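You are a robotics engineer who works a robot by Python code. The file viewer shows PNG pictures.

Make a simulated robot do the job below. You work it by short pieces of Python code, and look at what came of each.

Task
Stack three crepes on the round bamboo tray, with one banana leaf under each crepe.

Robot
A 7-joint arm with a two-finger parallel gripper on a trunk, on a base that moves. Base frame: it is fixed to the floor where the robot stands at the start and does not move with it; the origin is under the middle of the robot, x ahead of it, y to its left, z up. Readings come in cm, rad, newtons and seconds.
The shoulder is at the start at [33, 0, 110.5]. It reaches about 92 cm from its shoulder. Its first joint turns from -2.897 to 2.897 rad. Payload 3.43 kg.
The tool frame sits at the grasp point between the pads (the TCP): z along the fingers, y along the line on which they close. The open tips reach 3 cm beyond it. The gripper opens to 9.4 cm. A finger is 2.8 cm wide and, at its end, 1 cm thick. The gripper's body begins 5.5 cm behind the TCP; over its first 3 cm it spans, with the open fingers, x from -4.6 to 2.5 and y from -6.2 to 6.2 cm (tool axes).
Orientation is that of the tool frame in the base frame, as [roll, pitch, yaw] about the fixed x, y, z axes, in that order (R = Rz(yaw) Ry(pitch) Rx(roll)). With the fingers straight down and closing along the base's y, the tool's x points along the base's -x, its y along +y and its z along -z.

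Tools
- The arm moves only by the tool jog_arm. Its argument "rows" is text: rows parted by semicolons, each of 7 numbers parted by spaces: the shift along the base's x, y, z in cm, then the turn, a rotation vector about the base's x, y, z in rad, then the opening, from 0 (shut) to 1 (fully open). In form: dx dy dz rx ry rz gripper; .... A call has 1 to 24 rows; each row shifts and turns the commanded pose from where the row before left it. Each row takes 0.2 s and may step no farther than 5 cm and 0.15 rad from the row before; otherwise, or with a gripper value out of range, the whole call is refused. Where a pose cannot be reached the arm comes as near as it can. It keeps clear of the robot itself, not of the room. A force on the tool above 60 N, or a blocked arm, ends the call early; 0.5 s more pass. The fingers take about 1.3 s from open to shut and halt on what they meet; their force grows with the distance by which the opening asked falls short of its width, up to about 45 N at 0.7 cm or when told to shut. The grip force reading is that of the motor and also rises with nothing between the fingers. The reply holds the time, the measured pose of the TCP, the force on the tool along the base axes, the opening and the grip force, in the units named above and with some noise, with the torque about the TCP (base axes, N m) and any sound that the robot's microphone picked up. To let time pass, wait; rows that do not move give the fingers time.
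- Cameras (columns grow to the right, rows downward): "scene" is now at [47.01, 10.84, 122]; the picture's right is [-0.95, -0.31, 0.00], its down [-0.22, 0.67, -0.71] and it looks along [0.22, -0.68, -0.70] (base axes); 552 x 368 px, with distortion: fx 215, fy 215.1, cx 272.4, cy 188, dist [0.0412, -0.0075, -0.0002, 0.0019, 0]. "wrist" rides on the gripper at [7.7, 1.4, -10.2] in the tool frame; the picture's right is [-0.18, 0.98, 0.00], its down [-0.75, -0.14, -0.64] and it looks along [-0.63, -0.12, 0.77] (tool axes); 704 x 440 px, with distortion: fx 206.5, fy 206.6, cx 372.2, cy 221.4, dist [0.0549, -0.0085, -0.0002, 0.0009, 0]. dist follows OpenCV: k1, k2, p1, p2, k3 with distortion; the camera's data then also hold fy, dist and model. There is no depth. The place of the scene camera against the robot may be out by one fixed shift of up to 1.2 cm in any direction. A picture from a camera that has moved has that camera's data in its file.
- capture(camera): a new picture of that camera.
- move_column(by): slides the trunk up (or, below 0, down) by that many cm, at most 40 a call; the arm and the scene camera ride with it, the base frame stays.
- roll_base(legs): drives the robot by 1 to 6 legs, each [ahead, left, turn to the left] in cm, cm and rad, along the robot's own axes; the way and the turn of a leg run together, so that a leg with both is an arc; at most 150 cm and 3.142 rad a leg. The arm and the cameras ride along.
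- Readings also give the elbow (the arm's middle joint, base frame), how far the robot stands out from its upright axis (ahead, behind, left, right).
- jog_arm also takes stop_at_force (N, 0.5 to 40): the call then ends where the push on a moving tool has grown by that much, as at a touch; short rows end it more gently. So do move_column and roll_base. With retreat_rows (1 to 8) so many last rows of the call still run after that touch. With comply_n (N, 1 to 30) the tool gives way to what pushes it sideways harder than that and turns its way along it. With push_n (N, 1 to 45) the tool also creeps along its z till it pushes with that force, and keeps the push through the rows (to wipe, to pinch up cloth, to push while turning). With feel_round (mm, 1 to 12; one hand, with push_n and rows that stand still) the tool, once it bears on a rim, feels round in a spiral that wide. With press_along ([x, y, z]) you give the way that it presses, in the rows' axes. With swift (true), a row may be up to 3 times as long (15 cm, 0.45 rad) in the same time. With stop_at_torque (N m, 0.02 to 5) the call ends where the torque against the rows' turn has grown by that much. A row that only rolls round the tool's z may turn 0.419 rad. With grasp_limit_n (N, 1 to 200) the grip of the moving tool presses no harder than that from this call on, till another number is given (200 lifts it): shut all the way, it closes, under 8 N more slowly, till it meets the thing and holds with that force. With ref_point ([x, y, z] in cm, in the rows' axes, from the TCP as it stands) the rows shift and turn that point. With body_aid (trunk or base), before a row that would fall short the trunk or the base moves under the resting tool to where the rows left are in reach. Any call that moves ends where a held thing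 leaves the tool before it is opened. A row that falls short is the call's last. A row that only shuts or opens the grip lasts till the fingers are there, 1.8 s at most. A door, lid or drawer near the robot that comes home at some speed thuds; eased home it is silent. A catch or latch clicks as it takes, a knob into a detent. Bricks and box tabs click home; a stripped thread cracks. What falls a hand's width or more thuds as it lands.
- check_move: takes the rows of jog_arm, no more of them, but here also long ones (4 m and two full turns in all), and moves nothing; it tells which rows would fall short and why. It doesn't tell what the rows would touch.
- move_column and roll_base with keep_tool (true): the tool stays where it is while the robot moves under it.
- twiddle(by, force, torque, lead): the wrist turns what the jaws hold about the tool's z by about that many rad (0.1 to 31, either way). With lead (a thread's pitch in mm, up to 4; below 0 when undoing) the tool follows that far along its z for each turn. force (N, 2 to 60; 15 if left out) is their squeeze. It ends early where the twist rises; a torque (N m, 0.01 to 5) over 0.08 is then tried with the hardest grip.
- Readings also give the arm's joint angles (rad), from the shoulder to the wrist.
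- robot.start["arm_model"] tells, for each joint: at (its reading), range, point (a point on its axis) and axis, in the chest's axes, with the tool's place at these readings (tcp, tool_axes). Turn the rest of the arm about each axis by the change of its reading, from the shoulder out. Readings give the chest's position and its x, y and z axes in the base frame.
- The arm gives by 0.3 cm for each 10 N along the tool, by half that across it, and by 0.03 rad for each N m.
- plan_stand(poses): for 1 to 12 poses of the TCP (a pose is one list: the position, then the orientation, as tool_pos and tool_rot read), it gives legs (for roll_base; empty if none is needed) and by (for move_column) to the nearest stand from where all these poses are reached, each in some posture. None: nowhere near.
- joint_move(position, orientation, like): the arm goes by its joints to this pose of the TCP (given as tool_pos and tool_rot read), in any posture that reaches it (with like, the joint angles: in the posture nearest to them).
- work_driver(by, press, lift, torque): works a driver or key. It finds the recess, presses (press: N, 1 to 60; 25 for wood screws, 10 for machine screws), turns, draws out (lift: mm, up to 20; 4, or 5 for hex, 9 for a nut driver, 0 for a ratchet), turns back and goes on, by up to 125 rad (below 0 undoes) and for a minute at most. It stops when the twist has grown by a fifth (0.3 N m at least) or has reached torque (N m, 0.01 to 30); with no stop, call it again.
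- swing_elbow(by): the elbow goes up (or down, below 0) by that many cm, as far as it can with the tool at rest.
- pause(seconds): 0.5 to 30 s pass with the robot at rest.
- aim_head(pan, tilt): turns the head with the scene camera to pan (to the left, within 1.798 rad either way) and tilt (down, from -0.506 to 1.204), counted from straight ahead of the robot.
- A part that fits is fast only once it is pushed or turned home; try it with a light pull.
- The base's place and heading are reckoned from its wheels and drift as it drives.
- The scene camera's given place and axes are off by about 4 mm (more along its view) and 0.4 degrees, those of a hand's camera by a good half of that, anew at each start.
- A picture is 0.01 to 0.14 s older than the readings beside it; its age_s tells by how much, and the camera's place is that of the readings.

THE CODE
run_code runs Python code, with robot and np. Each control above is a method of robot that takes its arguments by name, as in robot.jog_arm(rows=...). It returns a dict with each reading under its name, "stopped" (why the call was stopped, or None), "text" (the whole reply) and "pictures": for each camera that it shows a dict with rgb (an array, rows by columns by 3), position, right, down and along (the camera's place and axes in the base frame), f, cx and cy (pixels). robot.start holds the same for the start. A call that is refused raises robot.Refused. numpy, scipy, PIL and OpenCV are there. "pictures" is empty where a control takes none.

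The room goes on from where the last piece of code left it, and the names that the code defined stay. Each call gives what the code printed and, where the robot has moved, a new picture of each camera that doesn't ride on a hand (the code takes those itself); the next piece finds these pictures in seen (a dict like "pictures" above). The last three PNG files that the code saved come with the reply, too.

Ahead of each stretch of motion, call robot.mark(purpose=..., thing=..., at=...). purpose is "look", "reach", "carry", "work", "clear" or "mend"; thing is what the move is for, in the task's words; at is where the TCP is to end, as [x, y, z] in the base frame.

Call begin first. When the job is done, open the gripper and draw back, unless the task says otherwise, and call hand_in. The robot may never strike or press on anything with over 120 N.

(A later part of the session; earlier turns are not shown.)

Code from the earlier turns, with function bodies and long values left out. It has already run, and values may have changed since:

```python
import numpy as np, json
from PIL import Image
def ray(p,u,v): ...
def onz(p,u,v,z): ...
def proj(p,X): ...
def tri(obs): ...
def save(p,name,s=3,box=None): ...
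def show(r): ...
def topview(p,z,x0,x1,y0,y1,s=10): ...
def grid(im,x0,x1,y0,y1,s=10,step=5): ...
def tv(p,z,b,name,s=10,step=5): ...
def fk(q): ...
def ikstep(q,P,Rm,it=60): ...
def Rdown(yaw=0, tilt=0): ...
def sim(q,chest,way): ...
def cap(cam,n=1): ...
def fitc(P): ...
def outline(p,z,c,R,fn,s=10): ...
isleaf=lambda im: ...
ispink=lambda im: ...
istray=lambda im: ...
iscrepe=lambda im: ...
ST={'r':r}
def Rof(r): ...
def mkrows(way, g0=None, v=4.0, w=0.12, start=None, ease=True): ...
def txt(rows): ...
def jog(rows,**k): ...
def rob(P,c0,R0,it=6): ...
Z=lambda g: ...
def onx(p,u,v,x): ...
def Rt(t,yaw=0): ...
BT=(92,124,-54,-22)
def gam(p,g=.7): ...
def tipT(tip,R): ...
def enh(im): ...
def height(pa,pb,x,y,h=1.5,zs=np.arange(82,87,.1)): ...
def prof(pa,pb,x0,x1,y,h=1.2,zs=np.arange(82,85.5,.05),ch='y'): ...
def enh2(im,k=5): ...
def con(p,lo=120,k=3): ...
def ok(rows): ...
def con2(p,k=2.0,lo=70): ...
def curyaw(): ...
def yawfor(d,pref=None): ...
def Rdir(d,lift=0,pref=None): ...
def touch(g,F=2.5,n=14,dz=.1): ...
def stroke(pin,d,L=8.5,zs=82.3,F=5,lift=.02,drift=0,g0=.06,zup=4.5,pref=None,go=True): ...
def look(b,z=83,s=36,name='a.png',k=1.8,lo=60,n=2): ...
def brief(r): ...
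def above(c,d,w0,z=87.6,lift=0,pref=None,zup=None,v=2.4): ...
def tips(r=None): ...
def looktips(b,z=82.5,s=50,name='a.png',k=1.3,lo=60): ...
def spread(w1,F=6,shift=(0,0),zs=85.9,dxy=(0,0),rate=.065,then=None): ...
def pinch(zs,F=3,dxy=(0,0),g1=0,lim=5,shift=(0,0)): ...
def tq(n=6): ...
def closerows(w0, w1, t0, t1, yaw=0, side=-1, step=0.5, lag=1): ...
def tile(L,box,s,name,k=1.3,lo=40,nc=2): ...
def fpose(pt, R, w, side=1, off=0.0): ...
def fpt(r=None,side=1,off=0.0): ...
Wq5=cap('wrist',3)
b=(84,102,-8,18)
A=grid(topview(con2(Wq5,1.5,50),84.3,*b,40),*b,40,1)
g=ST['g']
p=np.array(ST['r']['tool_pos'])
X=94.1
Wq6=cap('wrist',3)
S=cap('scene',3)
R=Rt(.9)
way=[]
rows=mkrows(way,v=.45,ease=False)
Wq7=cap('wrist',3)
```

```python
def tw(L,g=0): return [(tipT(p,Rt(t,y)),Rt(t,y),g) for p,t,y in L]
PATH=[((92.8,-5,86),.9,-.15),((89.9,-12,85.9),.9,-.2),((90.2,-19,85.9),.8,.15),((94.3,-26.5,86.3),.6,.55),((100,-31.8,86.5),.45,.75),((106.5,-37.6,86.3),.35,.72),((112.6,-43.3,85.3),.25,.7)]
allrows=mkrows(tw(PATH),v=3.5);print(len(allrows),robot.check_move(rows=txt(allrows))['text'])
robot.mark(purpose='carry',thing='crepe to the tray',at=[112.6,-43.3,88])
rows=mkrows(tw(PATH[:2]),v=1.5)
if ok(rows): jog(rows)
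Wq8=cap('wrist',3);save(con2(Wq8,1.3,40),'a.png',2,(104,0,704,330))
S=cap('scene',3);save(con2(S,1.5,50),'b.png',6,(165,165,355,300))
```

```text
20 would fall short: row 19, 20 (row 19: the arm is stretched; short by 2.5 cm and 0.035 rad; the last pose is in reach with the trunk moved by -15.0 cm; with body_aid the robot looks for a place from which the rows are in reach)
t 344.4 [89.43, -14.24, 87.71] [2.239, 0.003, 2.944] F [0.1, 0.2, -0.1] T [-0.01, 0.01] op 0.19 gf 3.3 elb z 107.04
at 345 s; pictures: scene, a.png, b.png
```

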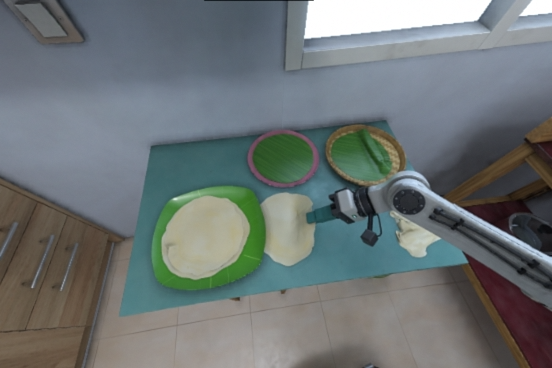

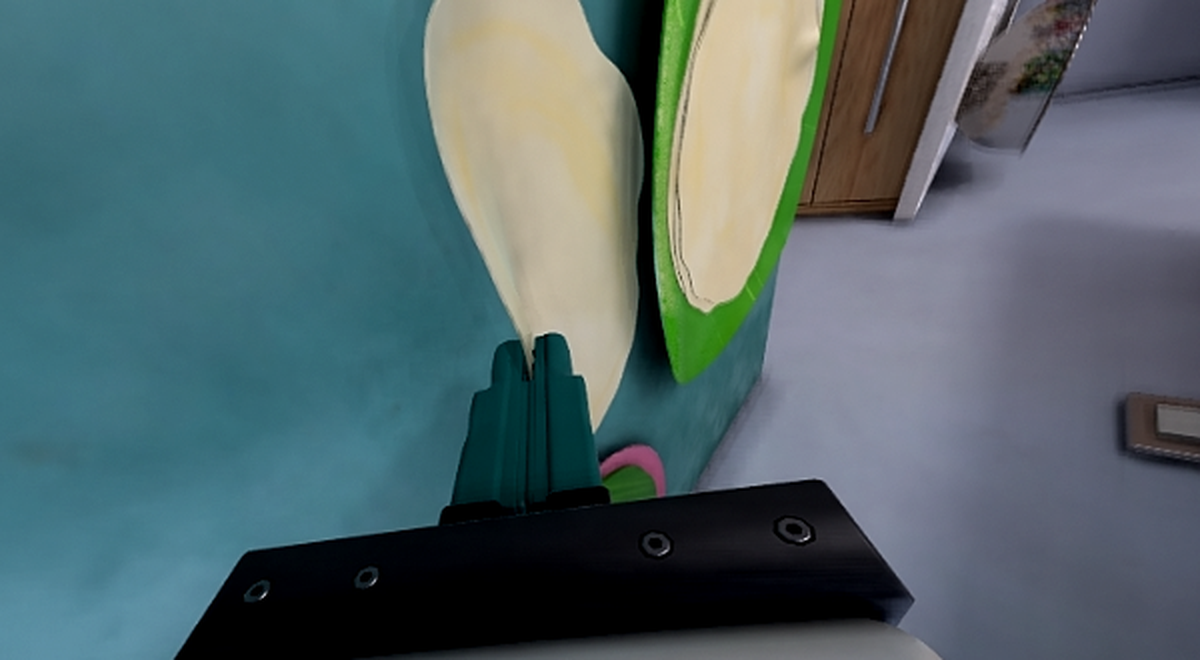

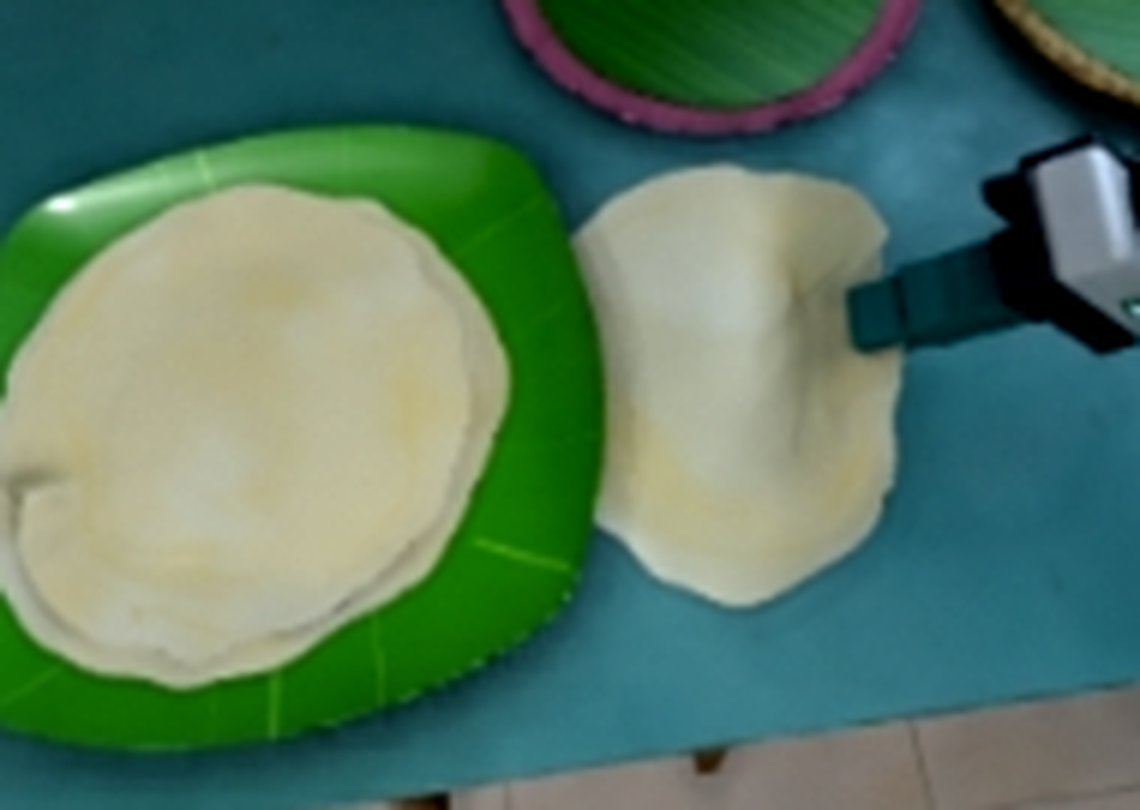

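```python
PATH2=[((90.0,-19,85.9),.8,.15),((94.3,-26.5,86.5),.65,.55),((100,-31.8,87.0),.55,.75)]
rows=mkrows(tw(PATH2),v=1.8)
if ok(rows): r=jog(rows);print(r['elbow'])
Wq9=cap('wrist',3);save(con2(Wq9,1.3,40),'a.png',2,(104,0,704,330))
S=cap('scene',3);save(con2(S,1.5,50),'b.png',7,(265,115,425,265))
```

```text
t 348.1 [101.05, -32.9, 89.71] [2.592, 0.0, -2.394] F [-0.5, -0.1, 0.5] T [-0.02, 0.01] op 0.19 gf 3.6 elb z 118.4 
[75.48, -41.81, 118.4]
at 349 s; pictures: scene, a.png, b.png
```

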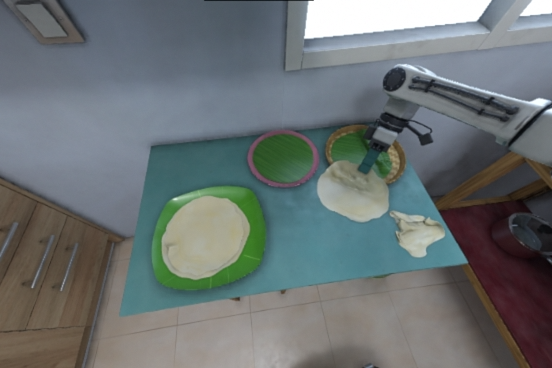

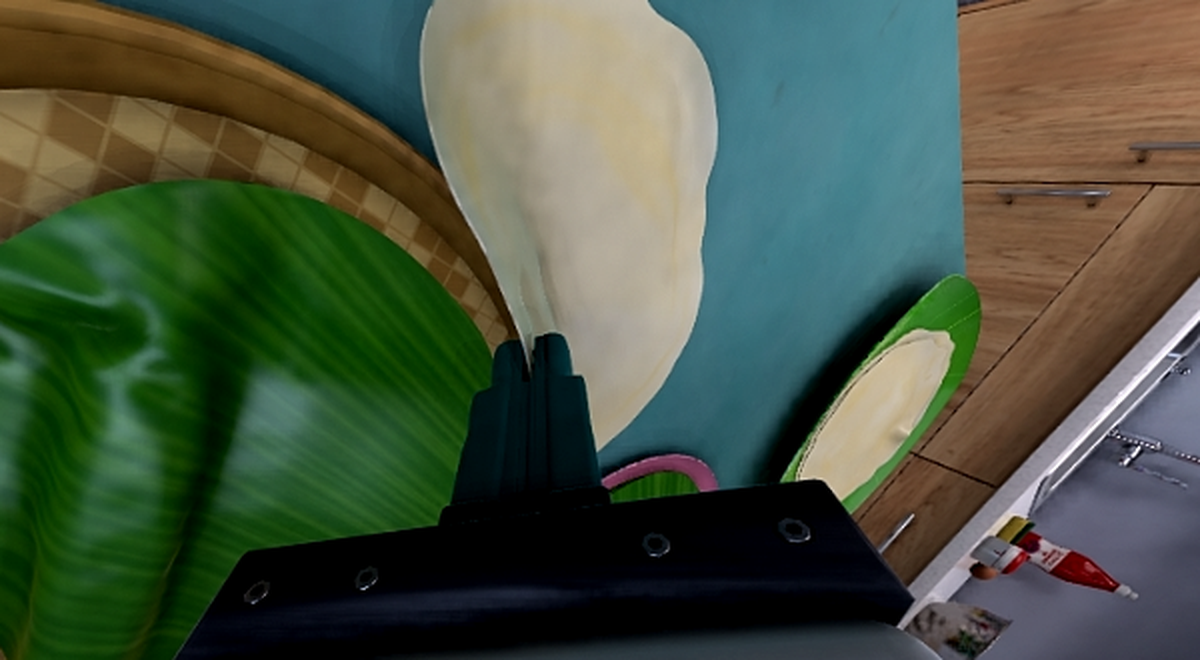

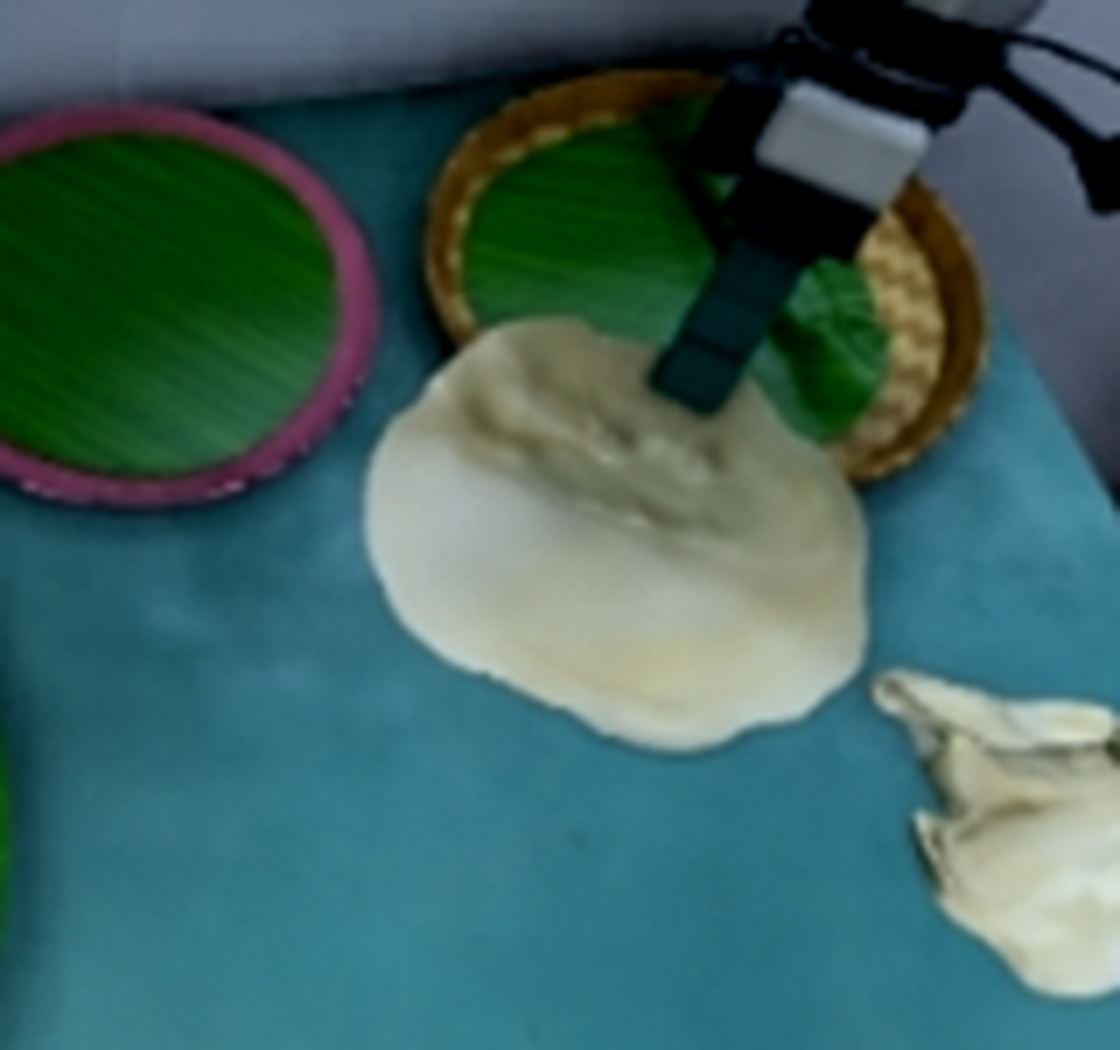

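```python
r=robot.move_column(by=-12,keep_tool=True);ST['r']=r;brief(r)
PATH3=[((105,-36.2,87.0),.45,.75),((110.3,-41.0,86.2),.35,.72)]
rows=mkrows(tw(PATH3),v=1.6)
if ok(rows): r=jog(rows);print(r['elbow'])
Wq10=look(BT,83,32,k=1.3,lo=40);save(con2(Wq10,1.3,40),'b.png',2,(104,0,704,330))
S=cap('scene',3);save(con2(S,1.5,50),'c.png',7,(295,70,455,220))
```

```text
t 351.0 [101.1, -32.88, 89.72] [2.593, 0.003, -2.398] F [-0.3, 0.8, -0.3] T [0.02, 0.02] op 0.19 gf 3.8 elb z 112.83 
t 353.4 [111.01, -41.87, 88.89] [2.794, -0.002, -2.421] F [0.3, 0.2, -0.4] T [0.0, 0.04] op 0.19 gf 3.4 elb z 113.78 
[83.09, -36.49, 113.78]
at 354 s; pictures: scene, a.png, b.png, c.png
```

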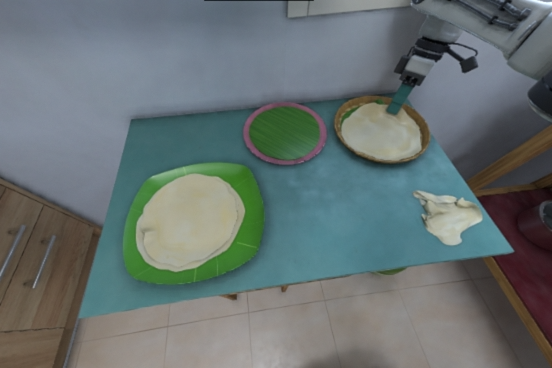

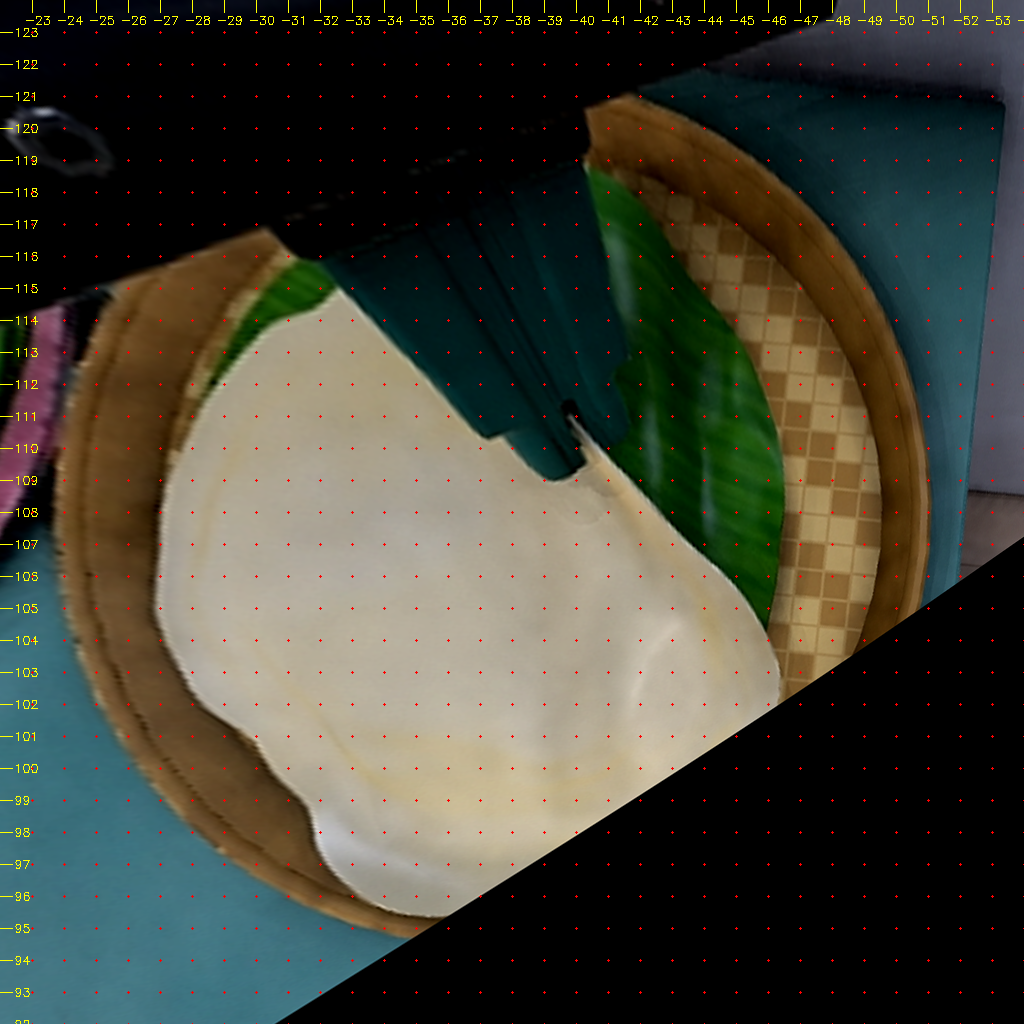

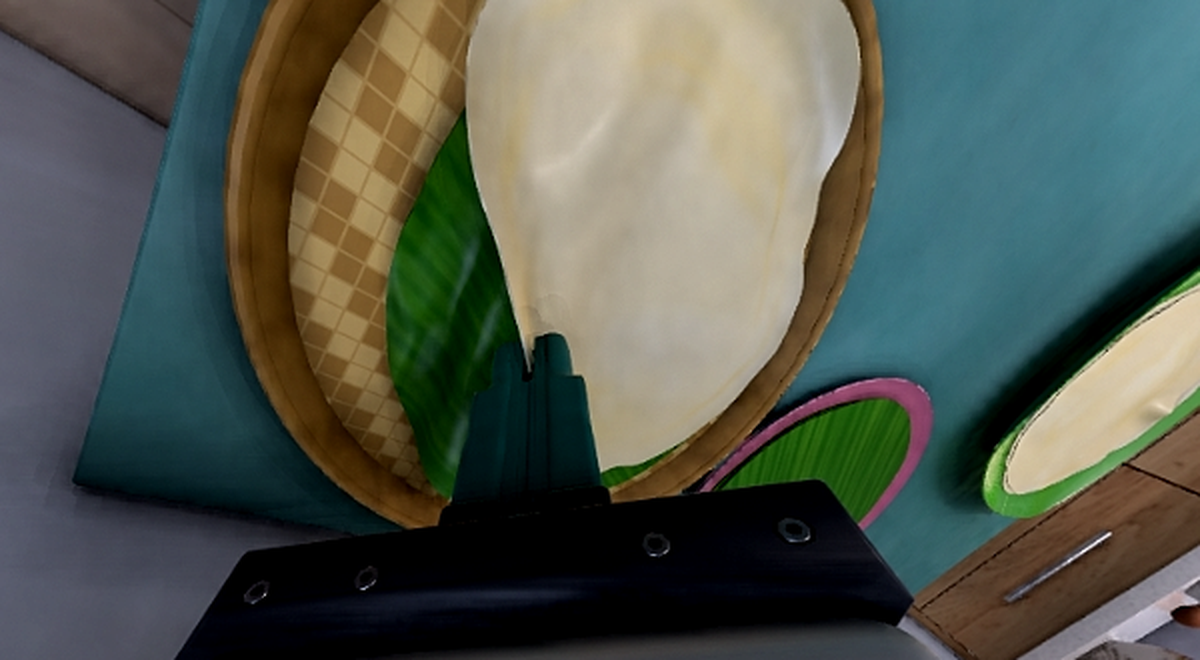

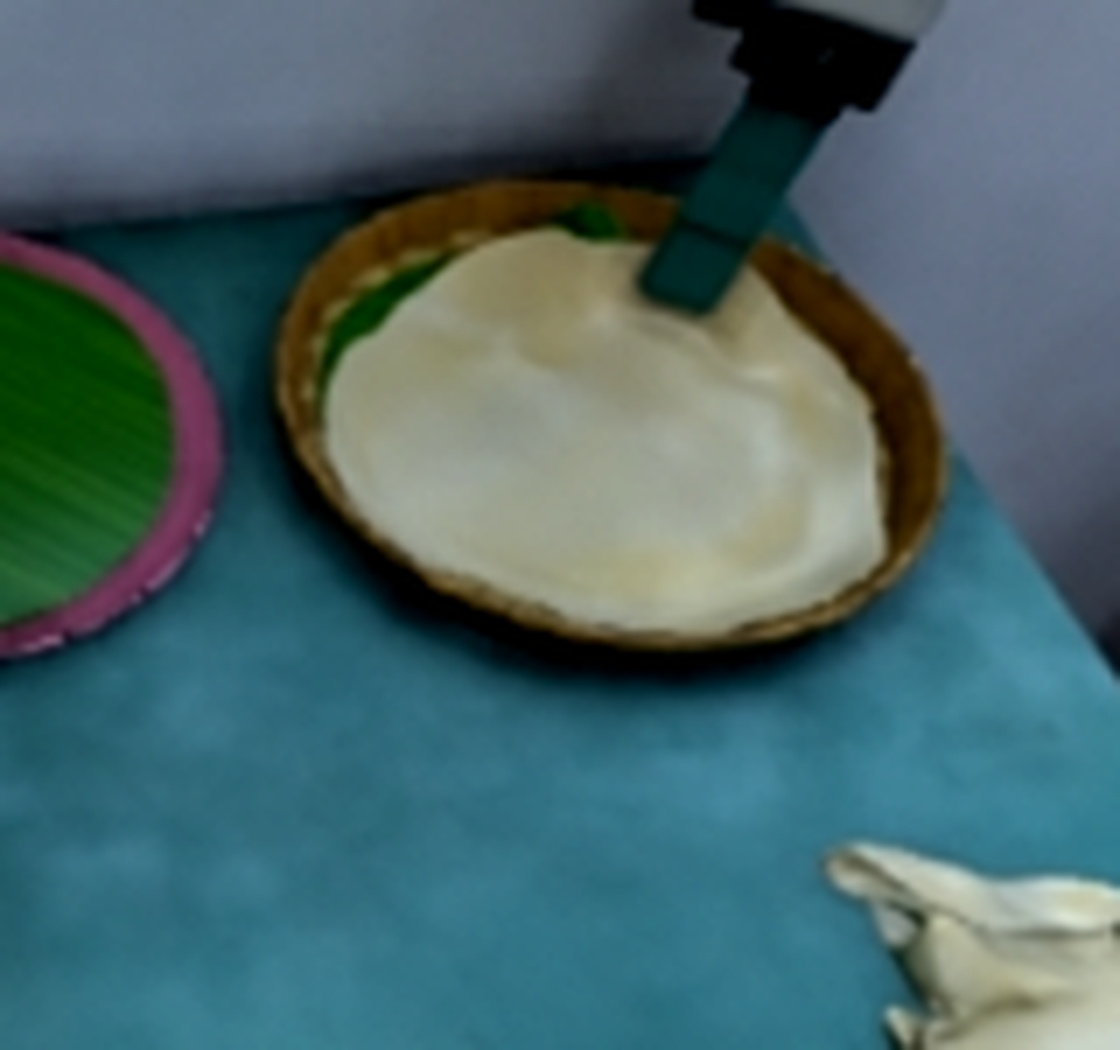

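```python
rows=mkrows(tw([((112.6,-42.1,85.0),.2,.8)]),v=1.2)
if ok(rows): jog(rows)
robot.mark(purpose='clear',thing='crepe on the tray',at=[112,-38,93])
jog([Z(.13)],grasp_limit_n=200)
Wq11=cap('wrist',2)
rows=mkrows(tw([((113.6,-43.1,84.8),.1,.8),((115.0,-44.5,84.6),0,.8),((115.0,-44.6,86.5),0,.75),((111,-39,90.5),0,.3)],g=.13),v=1.6)
if ok(rows): jog(rows)
Wq12=look(BT,83,32,k=1.3,lo=40);save(con2(Wq11,1.3,40),'b.png',2,(104,0,704,330))
S=cap('scene',3);save(con2(S,1.5,50),'c.png',7,(295,70,455,220))
```

```text
t 354.6 [113.1, -42.47, 87.99] [2.939, 0.001, -2.339] F [0.2, 0.2, 0.5] T [-0.01, 0.0] op 0.19 gf 3.5 elb z 113.81 
t 355.4 [113.03, -42.6, 87.93] [2.939, 0.001, -2.339] F [0.1, 0.3, 0.5] T [0.0, 0.02] op 1.19 gf 0.0 elb z 113.55 
   > mean force: [-0.08, 0.2, -0.12]
t 357.8 [110.79, -38.9, 93.39] [3.141, 0.003, -2.842] F [-0.5, 0.1, -0.5] T [0.0, 0.0] op 1.19 gf 0.0 elb z 117.12
at 358 s; pictures: scene, a.png, b.png, c.png
```

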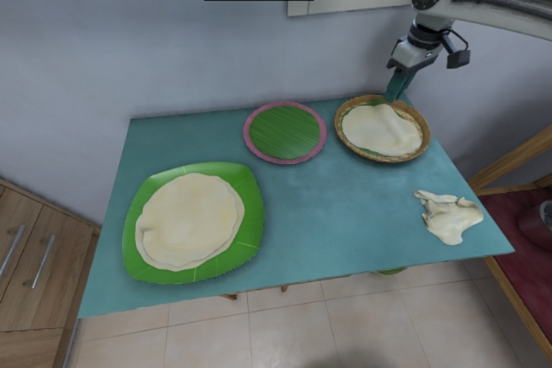

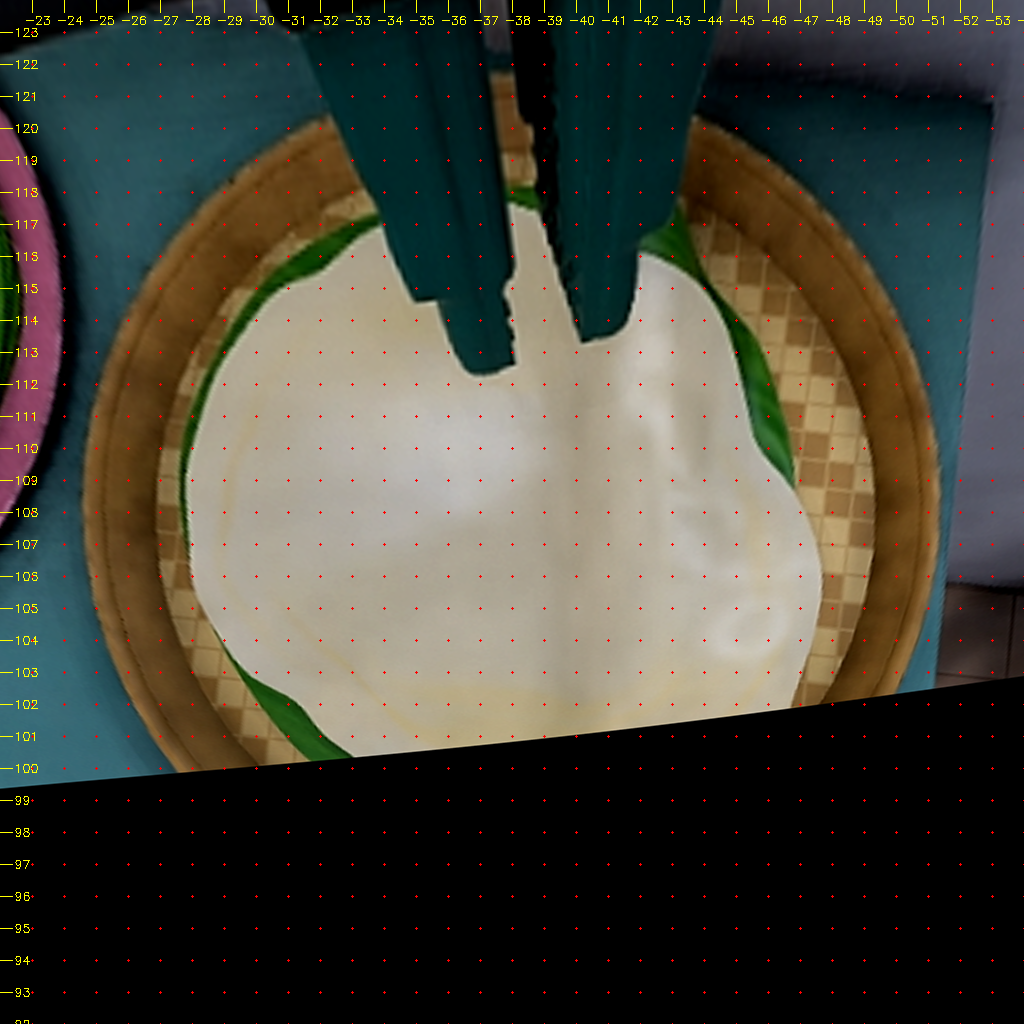

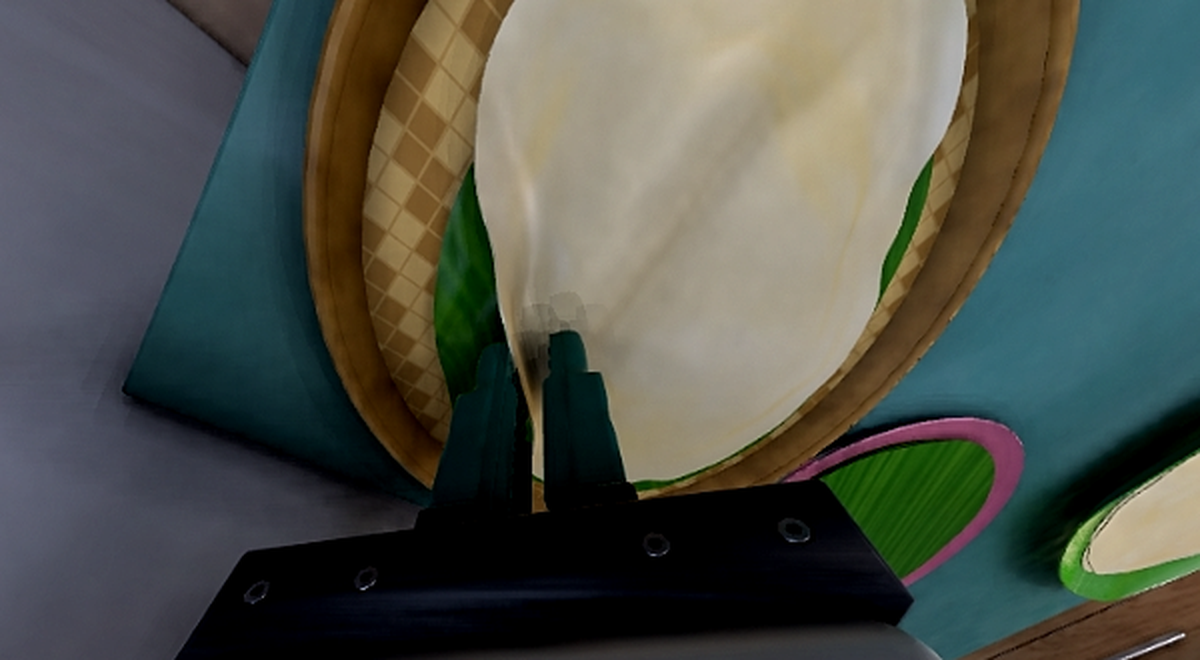

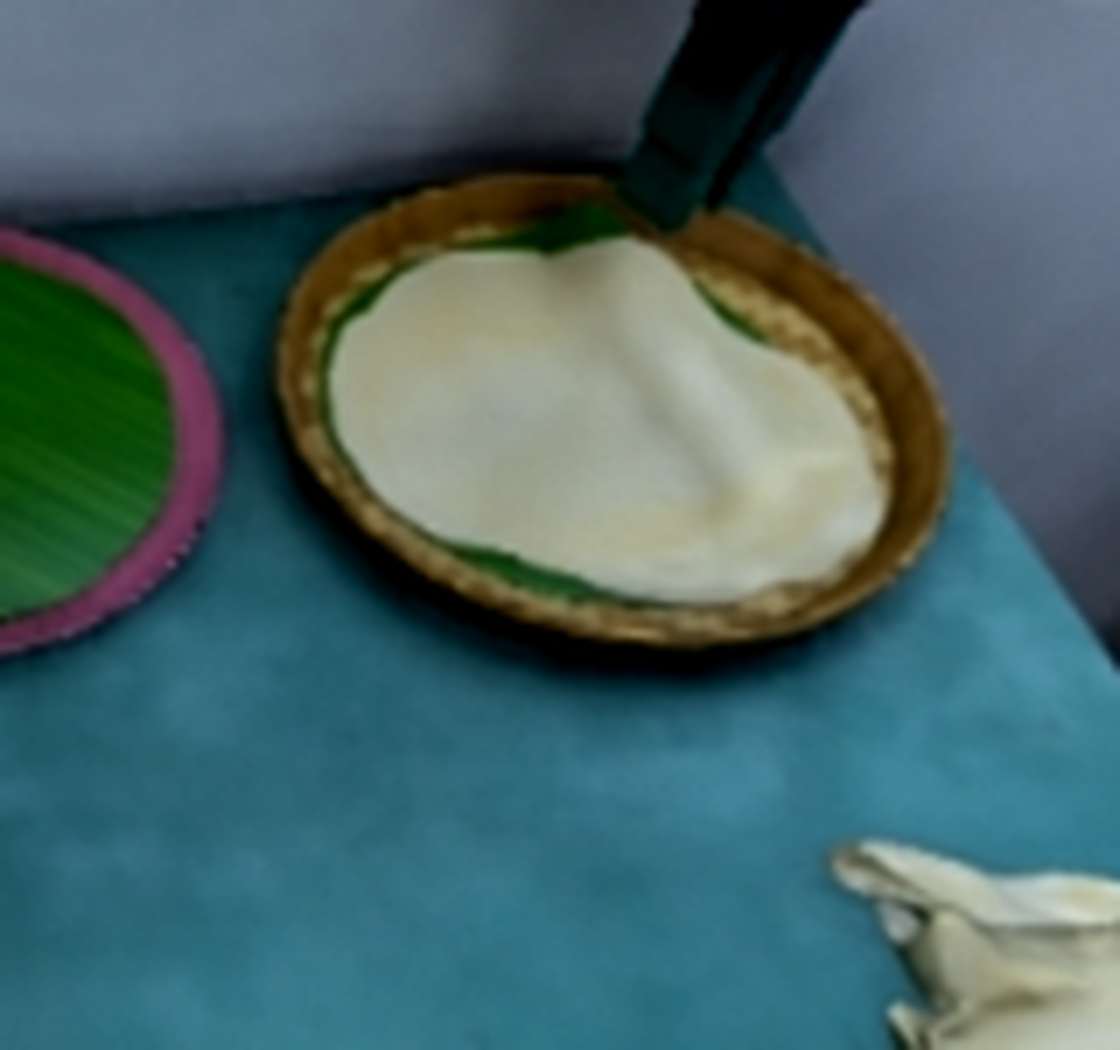

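```python
YL=-0.9;dL=np.array([np.sin(YL),-np.cos(YL)]);CP=np.array([114.2,-11.7])
def pl(r_,z,c=CP,d=None): 
    d=dL if d is None else d
    return np.r_[c+d*r_,z]
robot.mark(purpose='reach',thing='second banana leaf',at=[109,-16,86.6])
w=5.0;g=w/9.4;R=Rt(-.3,YL)
rows=mkrows([(fpose(pl(6,90.5),Rt(-.2,-.6),w),Rt(-.2,-.6),g),(fpose(pl(3.0,88),R,w),R,g)],v=3.5,w=.14)
if ok(rows): r=jog(rows);print(r['joint angles'],r['elbow'])
BP=(98,130,-28,4)
Wl1=look(BP,82.9,32,k=1.5,lo=30);save(con2(Wl1,1.3,30),'b.png',2,(104,0,704,330))
```

```text
t 360.4 [110.89, -14.54, 91.63] [-2.843, -0.003, 2.238] F [-0.2, 0.0, 0.5] T [-0.03, 0.0] op 4.95 gf 0.0 elb z 116.3 
[0.515, 1.492, -1.693, 1.41, 1.583, -1.73, 1.805] [87.46, -29.91, 116.3]
at 360 s; pictures: scene, a.png, b.png
```

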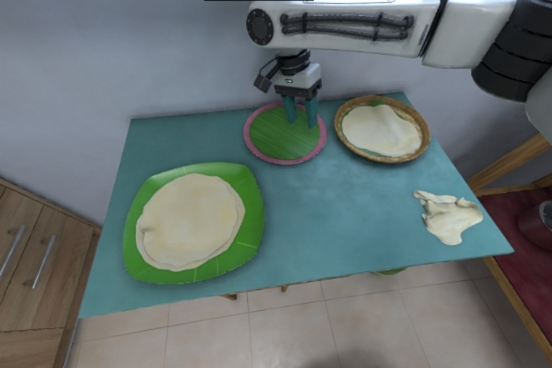

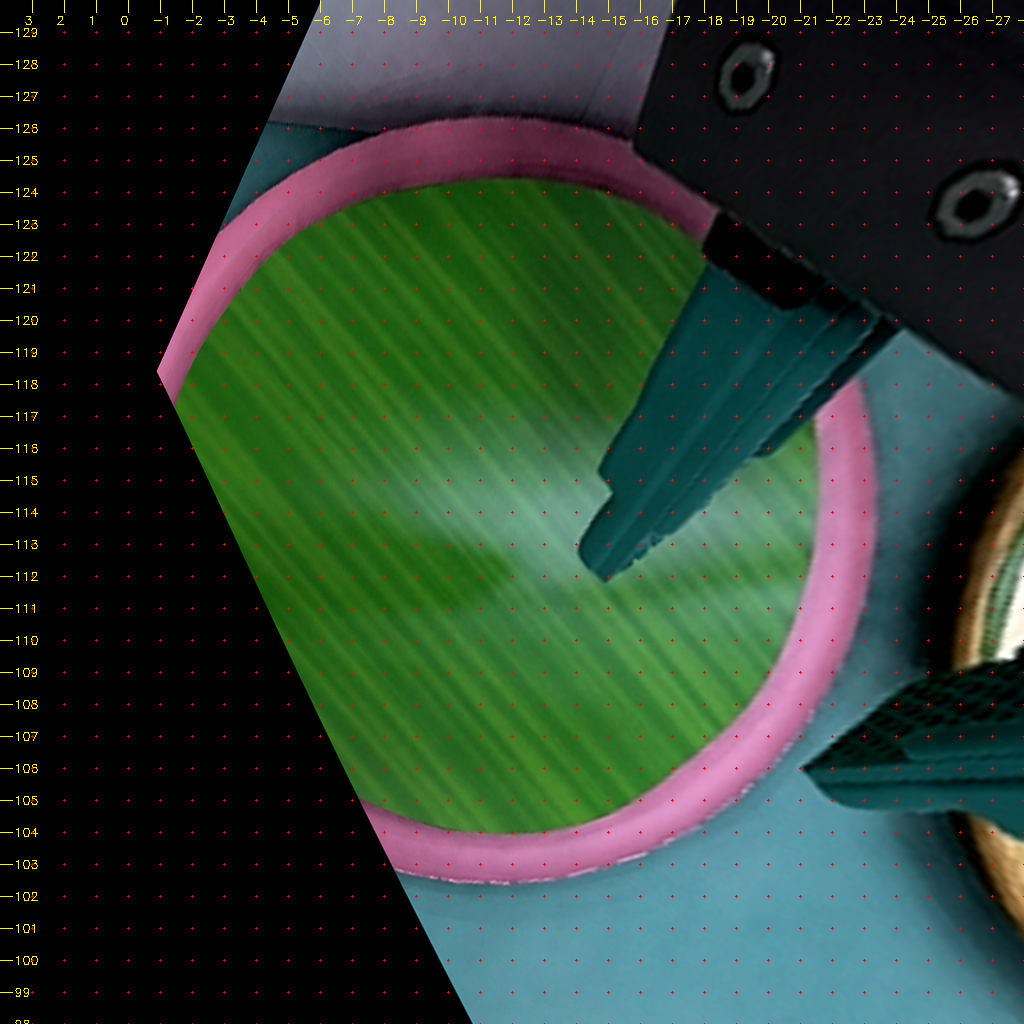

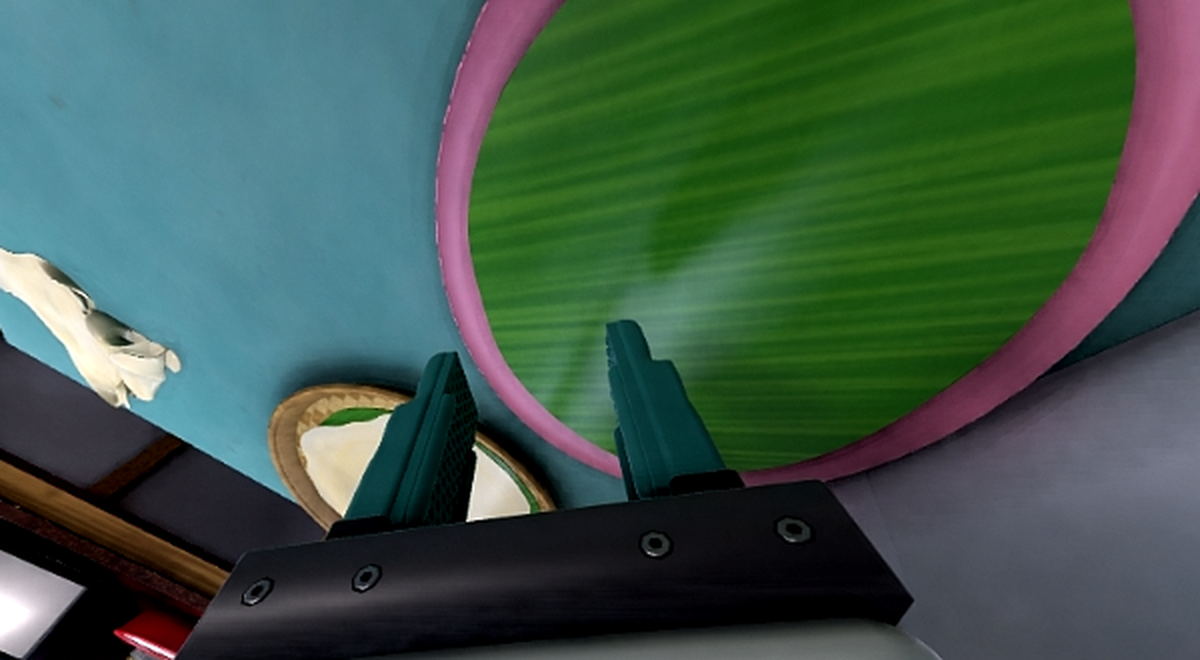

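```python
CP=np.array([114.2,-11.4])
jog(mkrows([(fpose(pl(2.8,83.6),R,w),R,g)],v=2.2))
touch(g,F=1.5);print(fpt())
robot.mark(purpose='work',thing='slide the top leaf over the plate rim',at=list(fpose(pl(7.2,83.2),R,w).round(1)))
rows=[Z(g)]*2+[np.r_[dL*.3,0,0,0,0,g]]*7
r=jog(rows,push_n=1.8);print(fpt())
Wl2=look(BP,82.9,32,k=1.5,lo=30)
S=cap('scene',4);save(con2(S,1.5,30),'b.png',9,(230,85,345,185))
```

```text
t 361.7 [110.78, -14.34, 87.32] [-2.842, -0.001, 2.242] F [-0.1, 0.1, -0.8] T [-0.04, 0.01] op 4.95 gf 0.1 elb z 114.11 
t 363.8 [110.83, -14.28, 86.77] [-2.842, -0.002, 2.242] F [0.6, 0.1, 2.1] T [0.01, -0.03] op 4.95 gf 0.1 elb z 113.63 STOP stopped in row 8: the force on the tool changed by
[111.98 -13.35  83.17]
t 366.1 [109.1, -15.54, 86.77] [-2.844, -0.001, 2.242] F [0.8, 0.2, 1.1] T [0.04, -0.06] op 4.97 gf 0.3 elb z 113.69 
[110.27 -14.61  83.17]
at 366 s; pictures: scene, a.png, b.png
```

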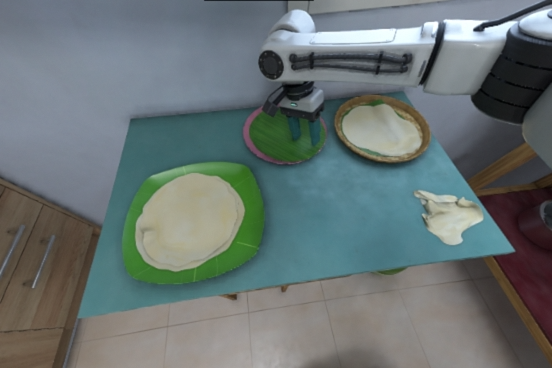

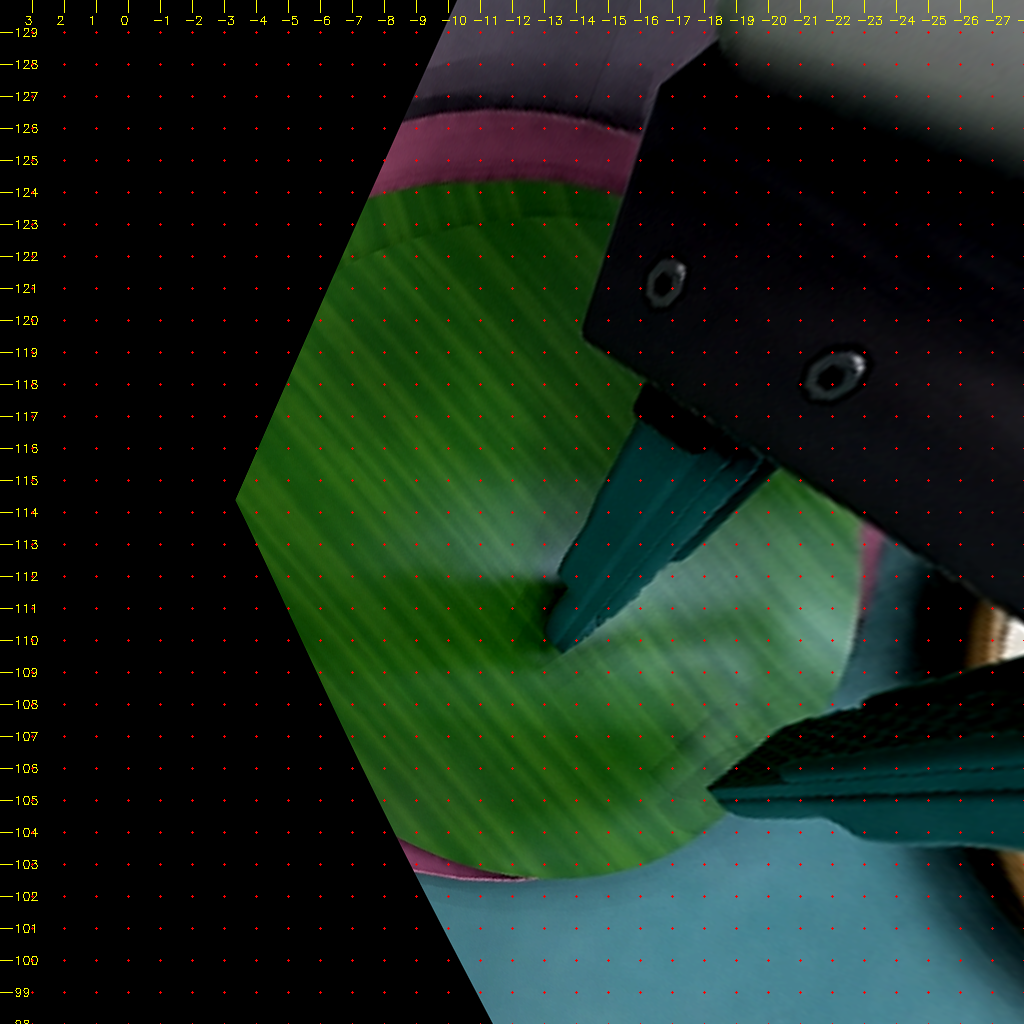

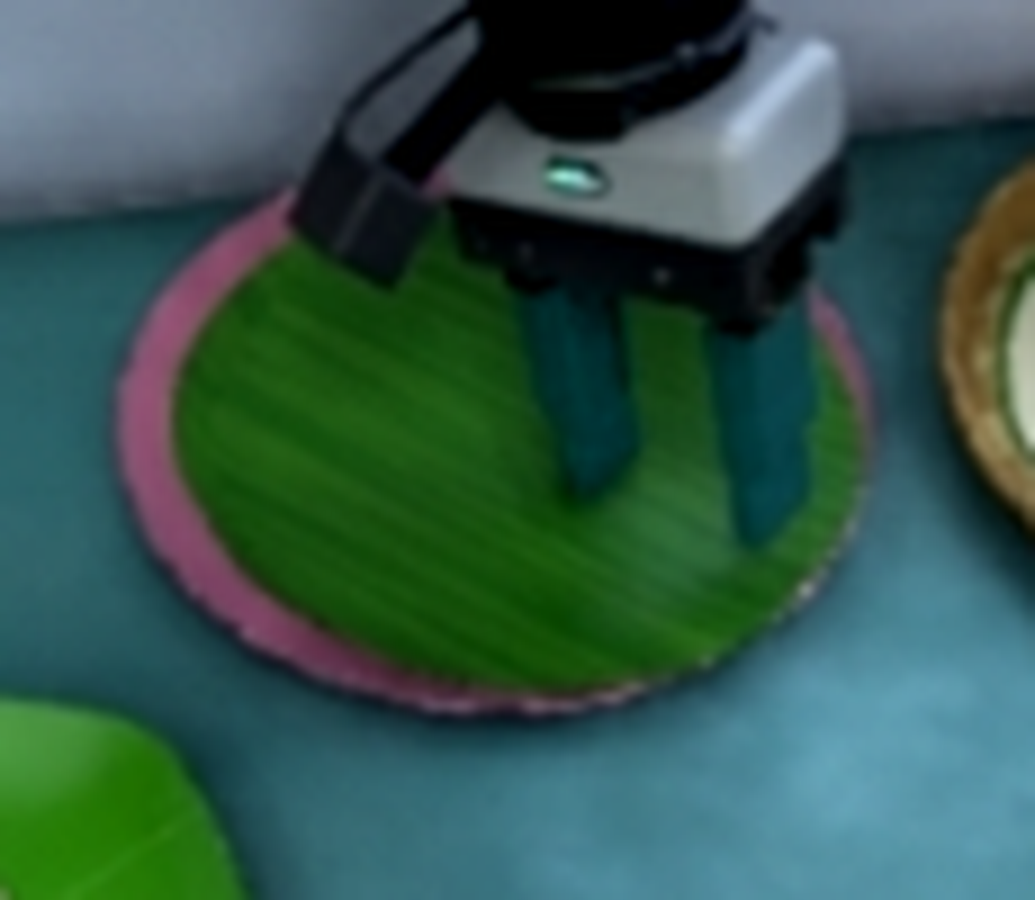

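```python
rows=[np.r_[dL*.33,0.005,0,0,0,g]]*8
r=jog(rows,push_n=1.8);print(fpt())
robot.mark(purpose='reach',thing='edge of the second banana leaf',at=list(fpose(pl(13,83.2),Rt(1.0,YL),3.2,-1).round(1)))
p=np.array(ST['r']['tool_pos'])
way=[(p+[0,0,1.2],None,None)]
for (r_,z),t,w_ in [((15.6,85.6),.2,4.6),((16.8,84.0),.65,4.0),((15.4,83.25),1.0,3.4)]:
    R_=Rt(t,YL);way.append((fpose(pl(r_,z),R_,w_,-1),R_,w_/9.4))
rows=mkrows(way,v=2.2,w=.12)
if ok(rows): r=jog(rows);print(fpt(side=-1),fpt(side=1),r['joint angles'],r['elbow'])
Wl3=cap('wrist',3);save(con2(Wl3,1.3,30),'a.png',3,(200,20,604,300))
S=cap('scene',4);save(con2(S,1.5,30),'b.png',8,(235,90,375,205))
```

```text
t 368.1 [107.08, -17.28, 86.77] [-2.844, -0.001, 2.242] F [0.8, 0.0, 0.4] T [-0.03, -0.03] op 4.97 gf 0.1 elb z 113.58 
[108.25 -16.35  83.17]
t 371.7 [100.88, -22.31, 86.31] [2.142, 0.005, 2.236] F [-0.4, -0.1, -0.7] T [-0.04, -0.01] op 3.37 gf 0.0 elb z 96.73 
[102.16 -21.33  83.27] [103.58 -20.19  86.11] [1.639, 0.946, -1.927, 2.182, 0.927, -0.677, 1.499] [54.9, -44.46, 96.73]
at 372 s; pictures: scene, a.png, b.png
```

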